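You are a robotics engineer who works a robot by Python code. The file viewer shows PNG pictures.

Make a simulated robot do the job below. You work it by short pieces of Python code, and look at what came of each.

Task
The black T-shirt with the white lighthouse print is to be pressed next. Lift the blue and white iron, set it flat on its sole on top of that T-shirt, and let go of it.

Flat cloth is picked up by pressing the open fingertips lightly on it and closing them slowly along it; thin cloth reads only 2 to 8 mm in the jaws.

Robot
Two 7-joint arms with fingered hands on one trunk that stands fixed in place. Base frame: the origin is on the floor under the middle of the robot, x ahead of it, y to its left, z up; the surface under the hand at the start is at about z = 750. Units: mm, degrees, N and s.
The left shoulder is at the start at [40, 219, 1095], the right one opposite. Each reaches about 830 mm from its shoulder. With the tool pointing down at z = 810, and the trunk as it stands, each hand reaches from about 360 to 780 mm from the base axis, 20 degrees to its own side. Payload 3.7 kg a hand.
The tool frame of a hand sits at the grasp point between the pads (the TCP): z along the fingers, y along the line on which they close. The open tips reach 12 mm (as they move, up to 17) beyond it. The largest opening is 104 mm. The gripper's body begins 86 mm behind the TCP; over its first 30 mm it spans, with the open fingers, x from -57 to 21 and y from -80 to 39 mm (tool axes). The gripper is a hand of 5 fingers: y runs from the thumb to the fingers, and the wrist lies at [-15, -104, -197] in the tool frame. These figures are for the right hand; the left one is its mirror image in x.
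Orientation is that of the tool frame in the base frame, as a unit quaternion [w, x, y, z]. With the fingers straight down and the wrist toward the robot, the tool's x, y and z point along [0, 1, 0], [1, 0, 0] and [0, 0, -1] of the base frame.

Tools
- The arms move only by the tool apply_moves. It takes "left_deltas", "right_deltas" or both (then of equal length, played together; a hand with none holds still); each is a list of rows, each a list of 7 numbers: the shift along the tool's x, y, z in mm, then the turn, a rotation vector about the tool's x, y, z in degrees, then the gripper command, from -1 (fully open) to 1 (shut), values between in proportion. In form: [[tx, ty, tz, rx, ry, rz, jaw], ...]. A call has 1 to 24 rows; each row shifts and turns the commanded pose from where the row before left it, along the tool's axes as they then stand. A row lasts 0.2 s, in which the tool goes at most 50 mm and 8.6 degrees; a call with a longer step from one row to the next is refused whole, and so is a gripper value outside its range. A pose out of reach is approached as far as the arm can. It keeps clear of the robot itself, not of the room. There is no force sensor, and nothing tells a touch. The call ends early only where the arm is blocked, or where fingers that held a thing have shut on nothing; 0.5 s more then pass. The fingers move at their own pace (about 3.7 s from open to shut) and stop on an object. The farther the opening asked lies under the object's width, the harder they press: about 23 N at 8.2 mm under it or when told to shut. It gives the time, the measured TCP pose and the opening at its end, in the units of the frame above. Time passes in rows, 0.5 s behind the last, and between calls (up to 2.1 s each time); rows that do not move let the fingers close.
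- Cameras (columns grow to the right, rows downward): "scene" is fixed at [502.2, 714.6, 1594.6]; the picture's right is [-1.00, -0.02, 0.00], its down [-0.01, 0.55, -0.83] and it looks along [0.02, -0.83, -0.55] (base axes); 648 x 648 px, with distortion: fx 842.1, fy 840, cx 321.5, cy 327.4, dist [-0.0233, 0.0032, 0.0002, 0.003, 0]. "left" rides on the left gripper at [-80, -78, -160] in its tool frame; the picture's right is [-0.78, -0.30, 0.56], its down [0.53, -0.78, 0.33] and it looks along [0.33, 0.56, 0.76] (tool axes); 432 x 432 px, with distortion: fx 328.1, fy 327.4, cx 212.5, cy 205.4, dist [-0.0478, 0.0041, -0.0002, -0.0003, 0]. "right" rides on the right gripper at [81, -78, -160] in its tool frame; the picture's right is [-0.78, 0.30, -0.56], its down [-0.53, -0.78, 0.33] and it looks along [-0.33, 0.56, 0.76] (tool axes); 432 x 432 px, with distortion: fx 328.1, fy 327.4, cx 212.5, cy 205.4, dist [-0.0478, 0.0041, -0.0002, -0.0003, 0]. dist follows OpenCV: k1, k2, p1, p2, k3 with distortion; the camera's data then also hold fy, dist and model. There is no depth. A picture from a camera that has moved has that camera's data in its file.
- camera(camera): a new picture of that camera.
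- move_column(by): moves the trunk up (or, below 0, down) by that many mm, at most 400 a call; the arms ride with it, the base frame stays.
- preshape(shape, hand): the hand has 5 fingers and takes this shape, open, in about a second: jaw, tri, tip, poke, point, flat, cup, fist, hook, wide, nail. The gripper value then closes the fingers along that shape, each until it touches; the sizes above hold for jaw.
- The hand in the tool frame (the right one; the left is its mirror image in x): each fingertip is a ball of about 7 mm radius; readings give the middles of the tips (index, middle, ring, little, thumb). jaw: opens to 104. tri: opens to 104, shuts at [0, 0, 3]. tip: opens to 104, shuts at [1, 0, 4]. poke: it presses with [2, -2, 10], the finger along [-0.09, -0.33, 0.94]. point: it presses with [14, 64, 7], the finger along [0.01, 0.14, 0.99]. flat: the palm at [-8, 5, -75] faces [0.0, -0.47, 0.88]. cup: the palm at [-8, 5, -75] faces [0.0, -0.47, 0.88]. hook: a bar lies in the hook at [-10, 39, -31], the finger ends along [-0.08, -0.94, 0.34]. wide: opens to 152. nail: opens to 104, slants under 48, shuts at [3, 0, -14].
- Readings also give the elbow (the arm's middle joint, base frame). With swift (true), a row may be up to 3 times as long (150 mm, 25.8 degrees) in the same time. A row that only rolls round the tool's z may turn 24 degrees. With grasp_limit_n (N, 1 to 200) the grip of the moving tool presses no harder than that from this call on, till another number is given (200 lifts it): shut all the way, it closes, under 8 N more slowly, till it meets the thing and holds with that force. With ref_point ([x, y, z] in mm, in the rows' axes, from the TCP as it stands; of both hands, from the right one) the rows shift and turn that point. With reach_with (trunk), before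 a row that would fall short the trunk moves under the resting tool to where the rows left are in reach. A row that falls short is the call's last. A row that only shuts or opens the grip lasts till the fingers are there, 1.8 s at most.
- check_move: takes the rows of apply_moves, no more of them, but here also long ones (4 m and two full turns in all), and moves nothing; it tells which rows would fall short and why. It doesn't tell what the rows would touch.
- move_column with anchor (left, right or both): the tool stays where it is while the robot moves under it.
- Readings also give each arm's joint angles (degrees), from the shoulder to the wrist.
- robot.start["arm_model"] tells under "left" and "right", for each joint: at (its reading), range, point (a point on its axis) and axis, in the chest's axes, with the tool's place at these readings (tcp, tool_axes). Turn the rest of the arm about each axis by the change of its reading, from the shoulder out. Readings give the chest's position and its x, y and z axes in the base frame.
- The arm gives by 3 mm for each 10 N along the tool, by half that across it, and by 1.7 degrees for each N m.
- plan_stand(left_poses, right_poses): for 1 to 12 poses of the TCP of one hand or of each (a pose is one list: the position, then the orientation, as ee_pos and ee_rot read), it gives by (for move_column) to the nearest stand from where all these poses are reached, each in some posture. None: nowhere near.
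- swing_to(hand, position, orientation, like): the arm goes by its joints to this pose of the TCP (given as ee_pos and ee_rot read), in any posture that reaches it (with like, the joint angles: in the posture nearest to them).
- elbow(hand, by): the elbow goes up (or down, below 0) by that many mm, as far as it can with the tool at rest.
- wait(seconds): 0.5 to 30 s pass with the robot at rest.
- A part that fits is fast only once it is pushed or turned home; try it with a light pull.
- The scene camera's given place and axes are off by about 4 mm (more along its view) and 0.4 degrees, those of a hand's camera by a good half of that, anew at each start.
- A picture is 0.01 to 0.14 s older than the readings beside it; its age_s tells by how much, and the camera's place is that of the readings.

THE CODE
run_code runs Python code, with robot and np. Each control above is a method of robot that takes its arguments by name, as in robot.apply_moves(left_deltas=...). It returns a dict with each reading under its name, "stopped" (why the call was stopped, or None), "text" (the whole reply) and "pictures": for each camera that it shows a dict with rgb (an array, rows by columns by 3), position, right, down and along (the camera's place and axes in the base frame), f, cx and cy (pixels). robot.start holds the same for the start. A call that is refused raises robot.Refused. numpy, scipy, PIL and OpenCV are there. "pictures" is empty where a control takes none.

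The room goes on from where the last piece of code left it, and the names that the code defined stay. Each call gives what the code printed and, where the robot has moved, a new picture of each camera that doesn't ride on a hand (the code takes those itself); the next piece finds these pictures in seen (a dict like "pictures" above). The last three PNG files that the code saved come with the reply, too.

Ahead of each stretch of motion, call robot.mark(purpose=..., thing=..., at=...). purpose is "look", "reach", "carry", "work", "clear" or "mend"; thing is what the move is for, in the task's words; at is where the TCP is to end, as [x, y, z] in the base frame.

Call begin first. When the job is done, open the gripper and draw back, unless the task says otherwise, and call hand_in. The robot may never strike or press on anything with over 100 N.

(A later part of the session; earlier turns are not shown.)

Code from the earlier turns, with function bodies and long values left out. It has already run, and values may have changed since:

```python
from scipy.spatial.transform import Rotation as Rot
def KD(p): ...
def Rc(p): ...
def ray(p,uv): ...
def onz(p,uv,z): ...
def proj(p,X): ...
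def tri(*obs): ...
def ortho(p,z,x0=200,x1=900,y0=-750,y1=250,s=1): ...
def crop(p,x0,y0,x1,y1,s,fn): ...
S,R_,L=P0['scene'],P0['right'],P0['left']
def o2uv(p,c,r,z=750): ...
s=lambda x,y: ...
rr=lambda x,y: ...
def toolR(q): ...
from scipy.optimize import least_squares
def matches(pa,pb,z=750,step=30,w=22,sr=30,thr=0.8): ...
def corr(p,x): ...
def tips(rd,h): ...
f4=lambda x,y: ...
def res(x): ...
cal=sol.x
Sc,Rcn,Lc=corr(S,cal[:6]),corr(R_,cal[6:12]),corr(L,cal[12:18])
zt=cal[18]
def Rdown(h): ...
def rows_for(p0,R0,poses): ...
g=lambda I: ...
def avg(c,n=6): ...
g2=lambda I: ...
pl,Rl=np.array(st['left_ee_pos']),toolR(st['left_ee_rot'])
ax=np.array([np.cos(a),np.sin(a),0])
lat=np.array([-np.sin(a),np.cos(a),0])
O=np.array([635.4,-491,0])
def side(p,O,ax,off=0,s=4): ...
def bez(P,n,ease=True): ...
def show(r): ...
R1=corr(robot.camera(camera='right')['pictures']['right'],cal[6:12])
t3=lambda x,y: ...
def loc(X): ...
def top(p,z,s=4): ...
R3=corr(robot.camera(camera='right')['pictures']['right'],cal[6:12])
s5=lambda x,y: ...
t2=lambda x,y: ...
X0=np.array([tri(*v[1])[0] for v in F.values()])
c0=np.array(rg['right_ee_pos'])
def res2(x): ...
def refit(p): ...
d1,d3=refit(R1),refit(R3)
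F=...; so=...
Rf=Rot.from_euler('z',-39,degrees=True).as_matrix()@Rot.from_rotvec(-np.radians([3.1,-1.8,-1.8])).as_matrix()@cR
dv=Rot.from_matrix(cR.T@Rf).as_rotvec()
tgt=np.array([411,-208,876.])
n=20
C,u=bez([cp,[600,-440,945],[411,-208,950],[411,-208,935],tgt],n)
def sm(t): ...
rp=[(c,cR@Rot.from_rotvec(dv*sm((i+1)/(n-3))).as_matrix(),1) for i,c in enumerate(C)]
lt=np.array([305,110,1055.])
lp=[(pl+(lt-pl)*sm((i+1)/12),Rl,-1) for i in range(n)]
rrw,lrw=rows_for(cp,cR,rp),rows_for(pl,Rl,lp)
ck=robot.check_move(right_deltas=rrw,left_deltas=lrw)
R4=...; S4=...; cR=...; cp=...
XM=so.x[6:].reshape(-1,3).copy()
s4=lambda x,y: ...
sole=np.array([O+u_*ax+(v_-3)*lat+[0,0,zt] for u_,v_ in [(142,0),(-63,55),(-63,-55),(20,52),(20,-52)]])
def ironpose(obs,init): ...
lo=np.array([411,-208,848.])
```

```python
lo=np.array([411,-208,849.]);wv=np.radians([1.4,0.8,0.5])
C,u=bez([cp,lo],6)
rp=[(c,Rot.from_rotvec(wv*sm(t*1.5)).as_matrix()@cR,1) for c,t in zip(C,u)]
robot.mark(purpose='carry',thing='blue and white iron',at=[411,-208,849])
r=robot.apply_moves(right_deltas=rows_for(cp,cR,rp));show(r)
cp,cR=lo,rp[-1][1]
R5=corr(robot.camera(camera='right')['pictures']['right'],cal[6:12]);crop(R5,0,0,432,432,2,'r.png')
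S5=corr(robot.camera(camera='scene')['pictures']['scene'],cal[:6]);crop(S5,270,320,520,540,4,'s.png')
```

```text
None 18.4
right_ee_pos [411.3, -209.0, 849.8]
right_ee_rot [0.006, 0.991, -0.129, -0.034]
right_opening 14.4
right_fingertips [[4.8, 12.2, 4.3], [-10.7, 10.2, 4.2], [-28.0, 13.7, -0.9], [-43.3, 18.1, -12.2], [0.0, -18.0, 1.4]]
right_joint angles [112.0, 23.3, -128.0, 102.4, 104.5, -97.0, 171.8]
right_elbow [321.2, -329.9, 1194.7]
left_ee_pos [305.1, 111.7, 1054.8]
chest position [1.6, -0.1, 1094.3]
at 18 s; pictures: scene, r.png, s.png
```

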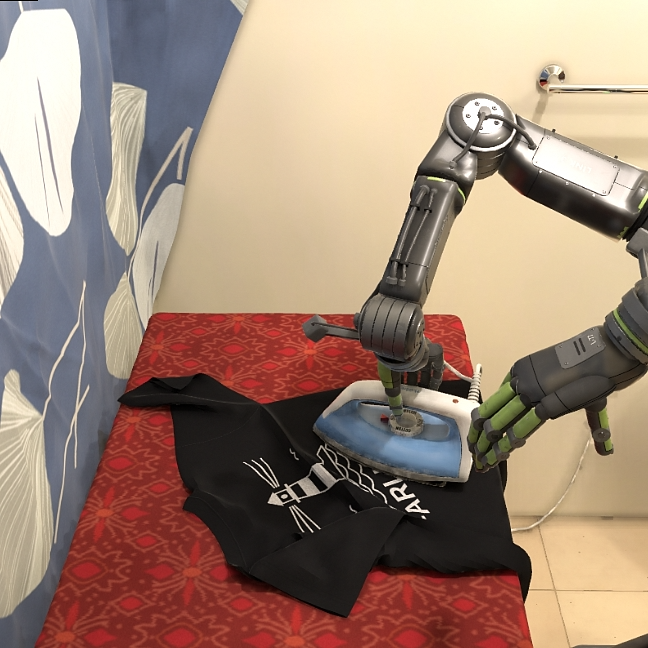

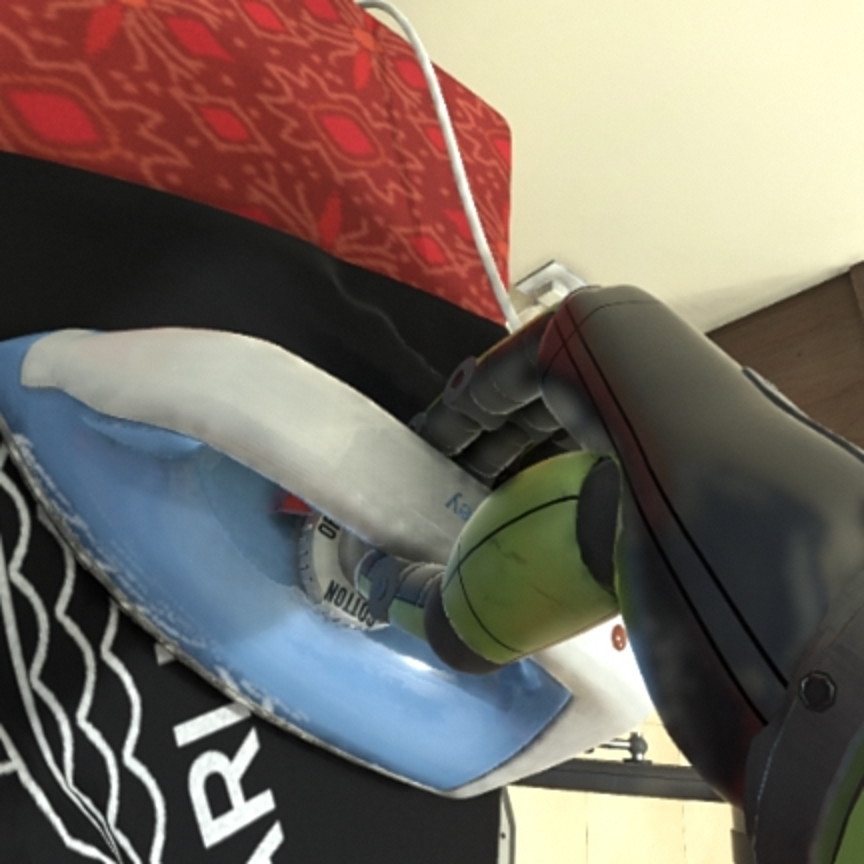

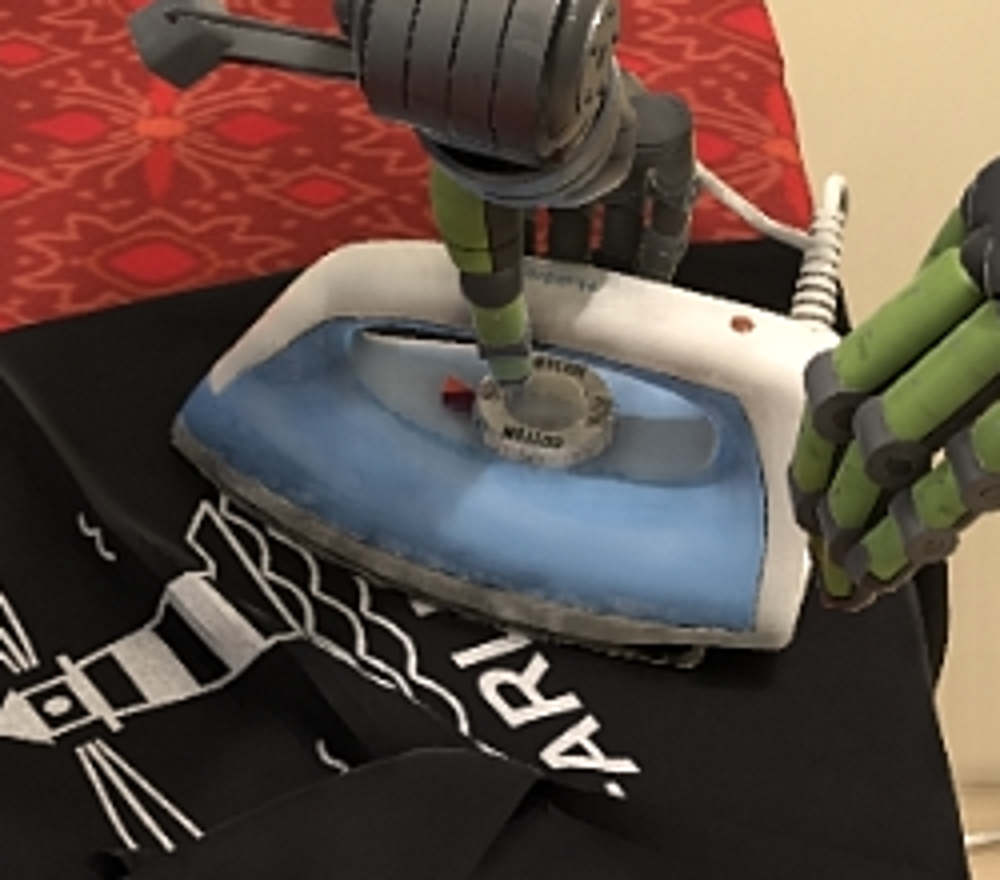

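```python
x5,Rm5=ironpose([(S5,[s4(533,438),s4(753,630),s4(217,394),s4(742,324),s4(458,393),s4(738,396)]),(R5,[t2(353,602),t2(447,791),t2(22,386),t2(619,638),t2(294,503),t2(572,697)])],[410,-207,850])
```

```text
[ 4.0900e+02 -2.1231e+02  8.5123e+02 -4.4000e-01 -5.6000e-01 -3.9420e+01
  1.4900e+00  8.0000e-01  1.4300e+00  7.0000e-02 -6.0000e-02  1.0000e-02] 1.8400344291895294 up [-0.006  0.01   1.   ] tilt 0.6968840152107703
[[ 534.8 -252.6  758.7]
 [ 355.7 -138.8  756.4]
 [ 322.7 -243.7  757.2]
 [ 434.  -166.5  757.2]
 [ 402.8 -265.7  758. ]]
at 18 s; pictures: none, as the robot has not moved
```

```python
lo2=cp-[0,0,1.5];hi=np.array([411,-208,990.])
C,u=bez([lo2,hi],8)
rp=[(lo2,cR,0.6),(lo2,cR,-0.45)]
robot.mark(purpose='clear',thing='blue and white iron',at=[411,-208,990])
r=robot.apply_moves(right_deltas=rows_for(cp,cR,rp));show(r);cp=lo2
if r['right_opening']>62:
    r=robot.apply_moves(right_deltas=rows_for(cp,cR,[(c,cR,-0.45-0.55*min(1,(i+1)/6)) for i,c in enumerate(C)]));show(r);cp=hi
R6=corr(robot.camera(camera='right')['pictures']['right'],cal[6:12]);crop(R6,0,0,432,432,2,'r.png')
S6=corr(robot.camera(camera='scene')['pictures']['scene'],cal[:6]);crop(S6,270,320,520,540,4,'s.png')
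```

```text
None 19.7
right_ee_pos [410.8, -207.0, 849.1]
right_ee_rot [0.005, 0.991, -0.13, -0.037]
right_opening 74.1
right_fingertips [[7.0, 45.6, 3.9], [-10.4, 43.8, 4.9], [-29.1, 44.8, -0.3], [-42.5, 43.5, -13.0], [0.0, -45.9, 3.4]]
right_joint angles [111.6, 23.2, -128.0, 102.0, 104.4, -97.0, 171.6]
right_elbow [318.7, -328.2, 1193.5]
left_ee_pos [305.2, 112.0, 1054.1]
chest position [2.7, 0.1, 1094.2]
None 21.7
right_ee_pos [412.3, -208.4, 991.2]
right_ee_rot [0.005, 0.991, -0.13, -0.037]
right_opening 104.0
right_fingertips [[5.5, 58.0, 3.3], [-10.7, 59.2, 4.5], [-28.3, 59.9, -0.3], [-42.0, 55.3, -18.6], [-0.6, -59.9, 2.1]]
right_joint angles [131.9, 22.4, -128.9, 99.9, 118.6, -105.5, 160.7]
right_elbow [272.9, -323.4, 1283.7]
left_ee_pos [305.2, 112.0, 1054.1]
chest position [2.4, 0.1, 1094.6]
at 22 s; pictures: scene, r.png, s.png
```

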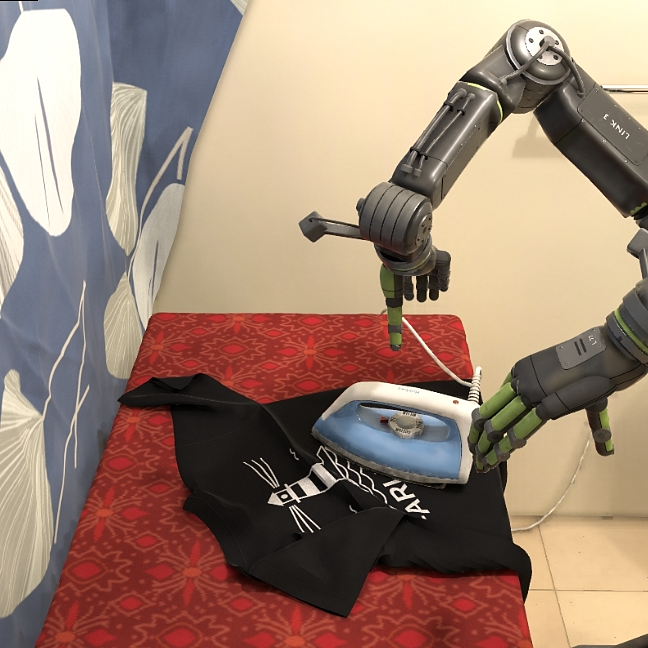

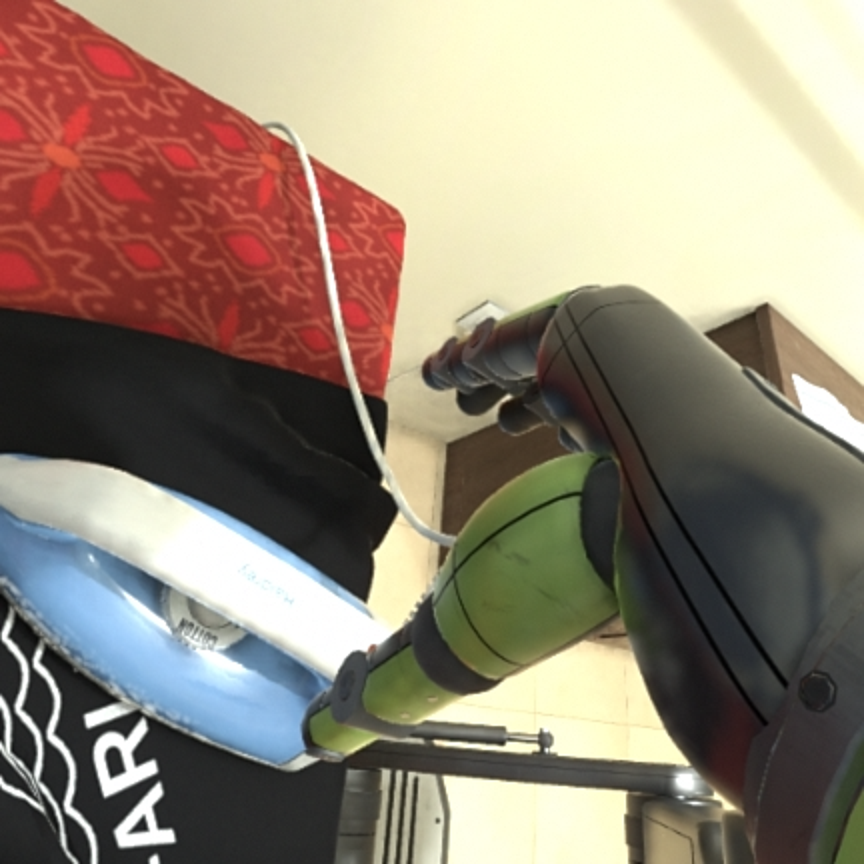

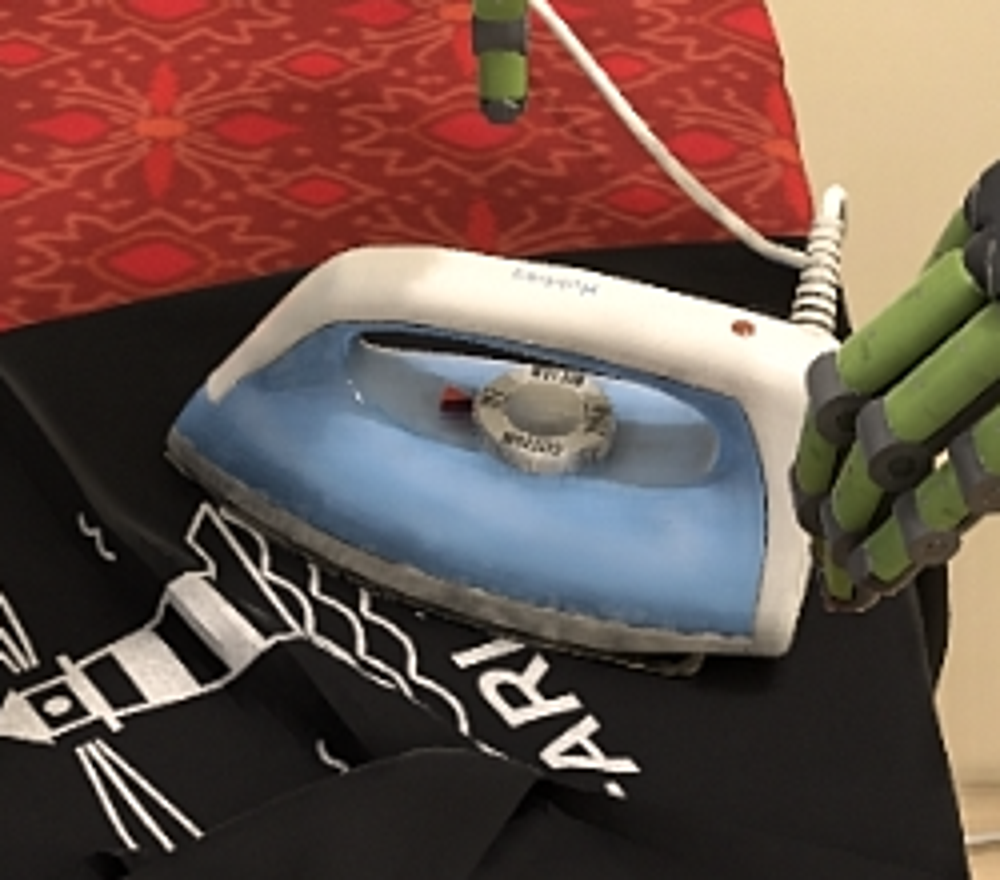

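Request:
hand_in()

```text
Handed in.
```

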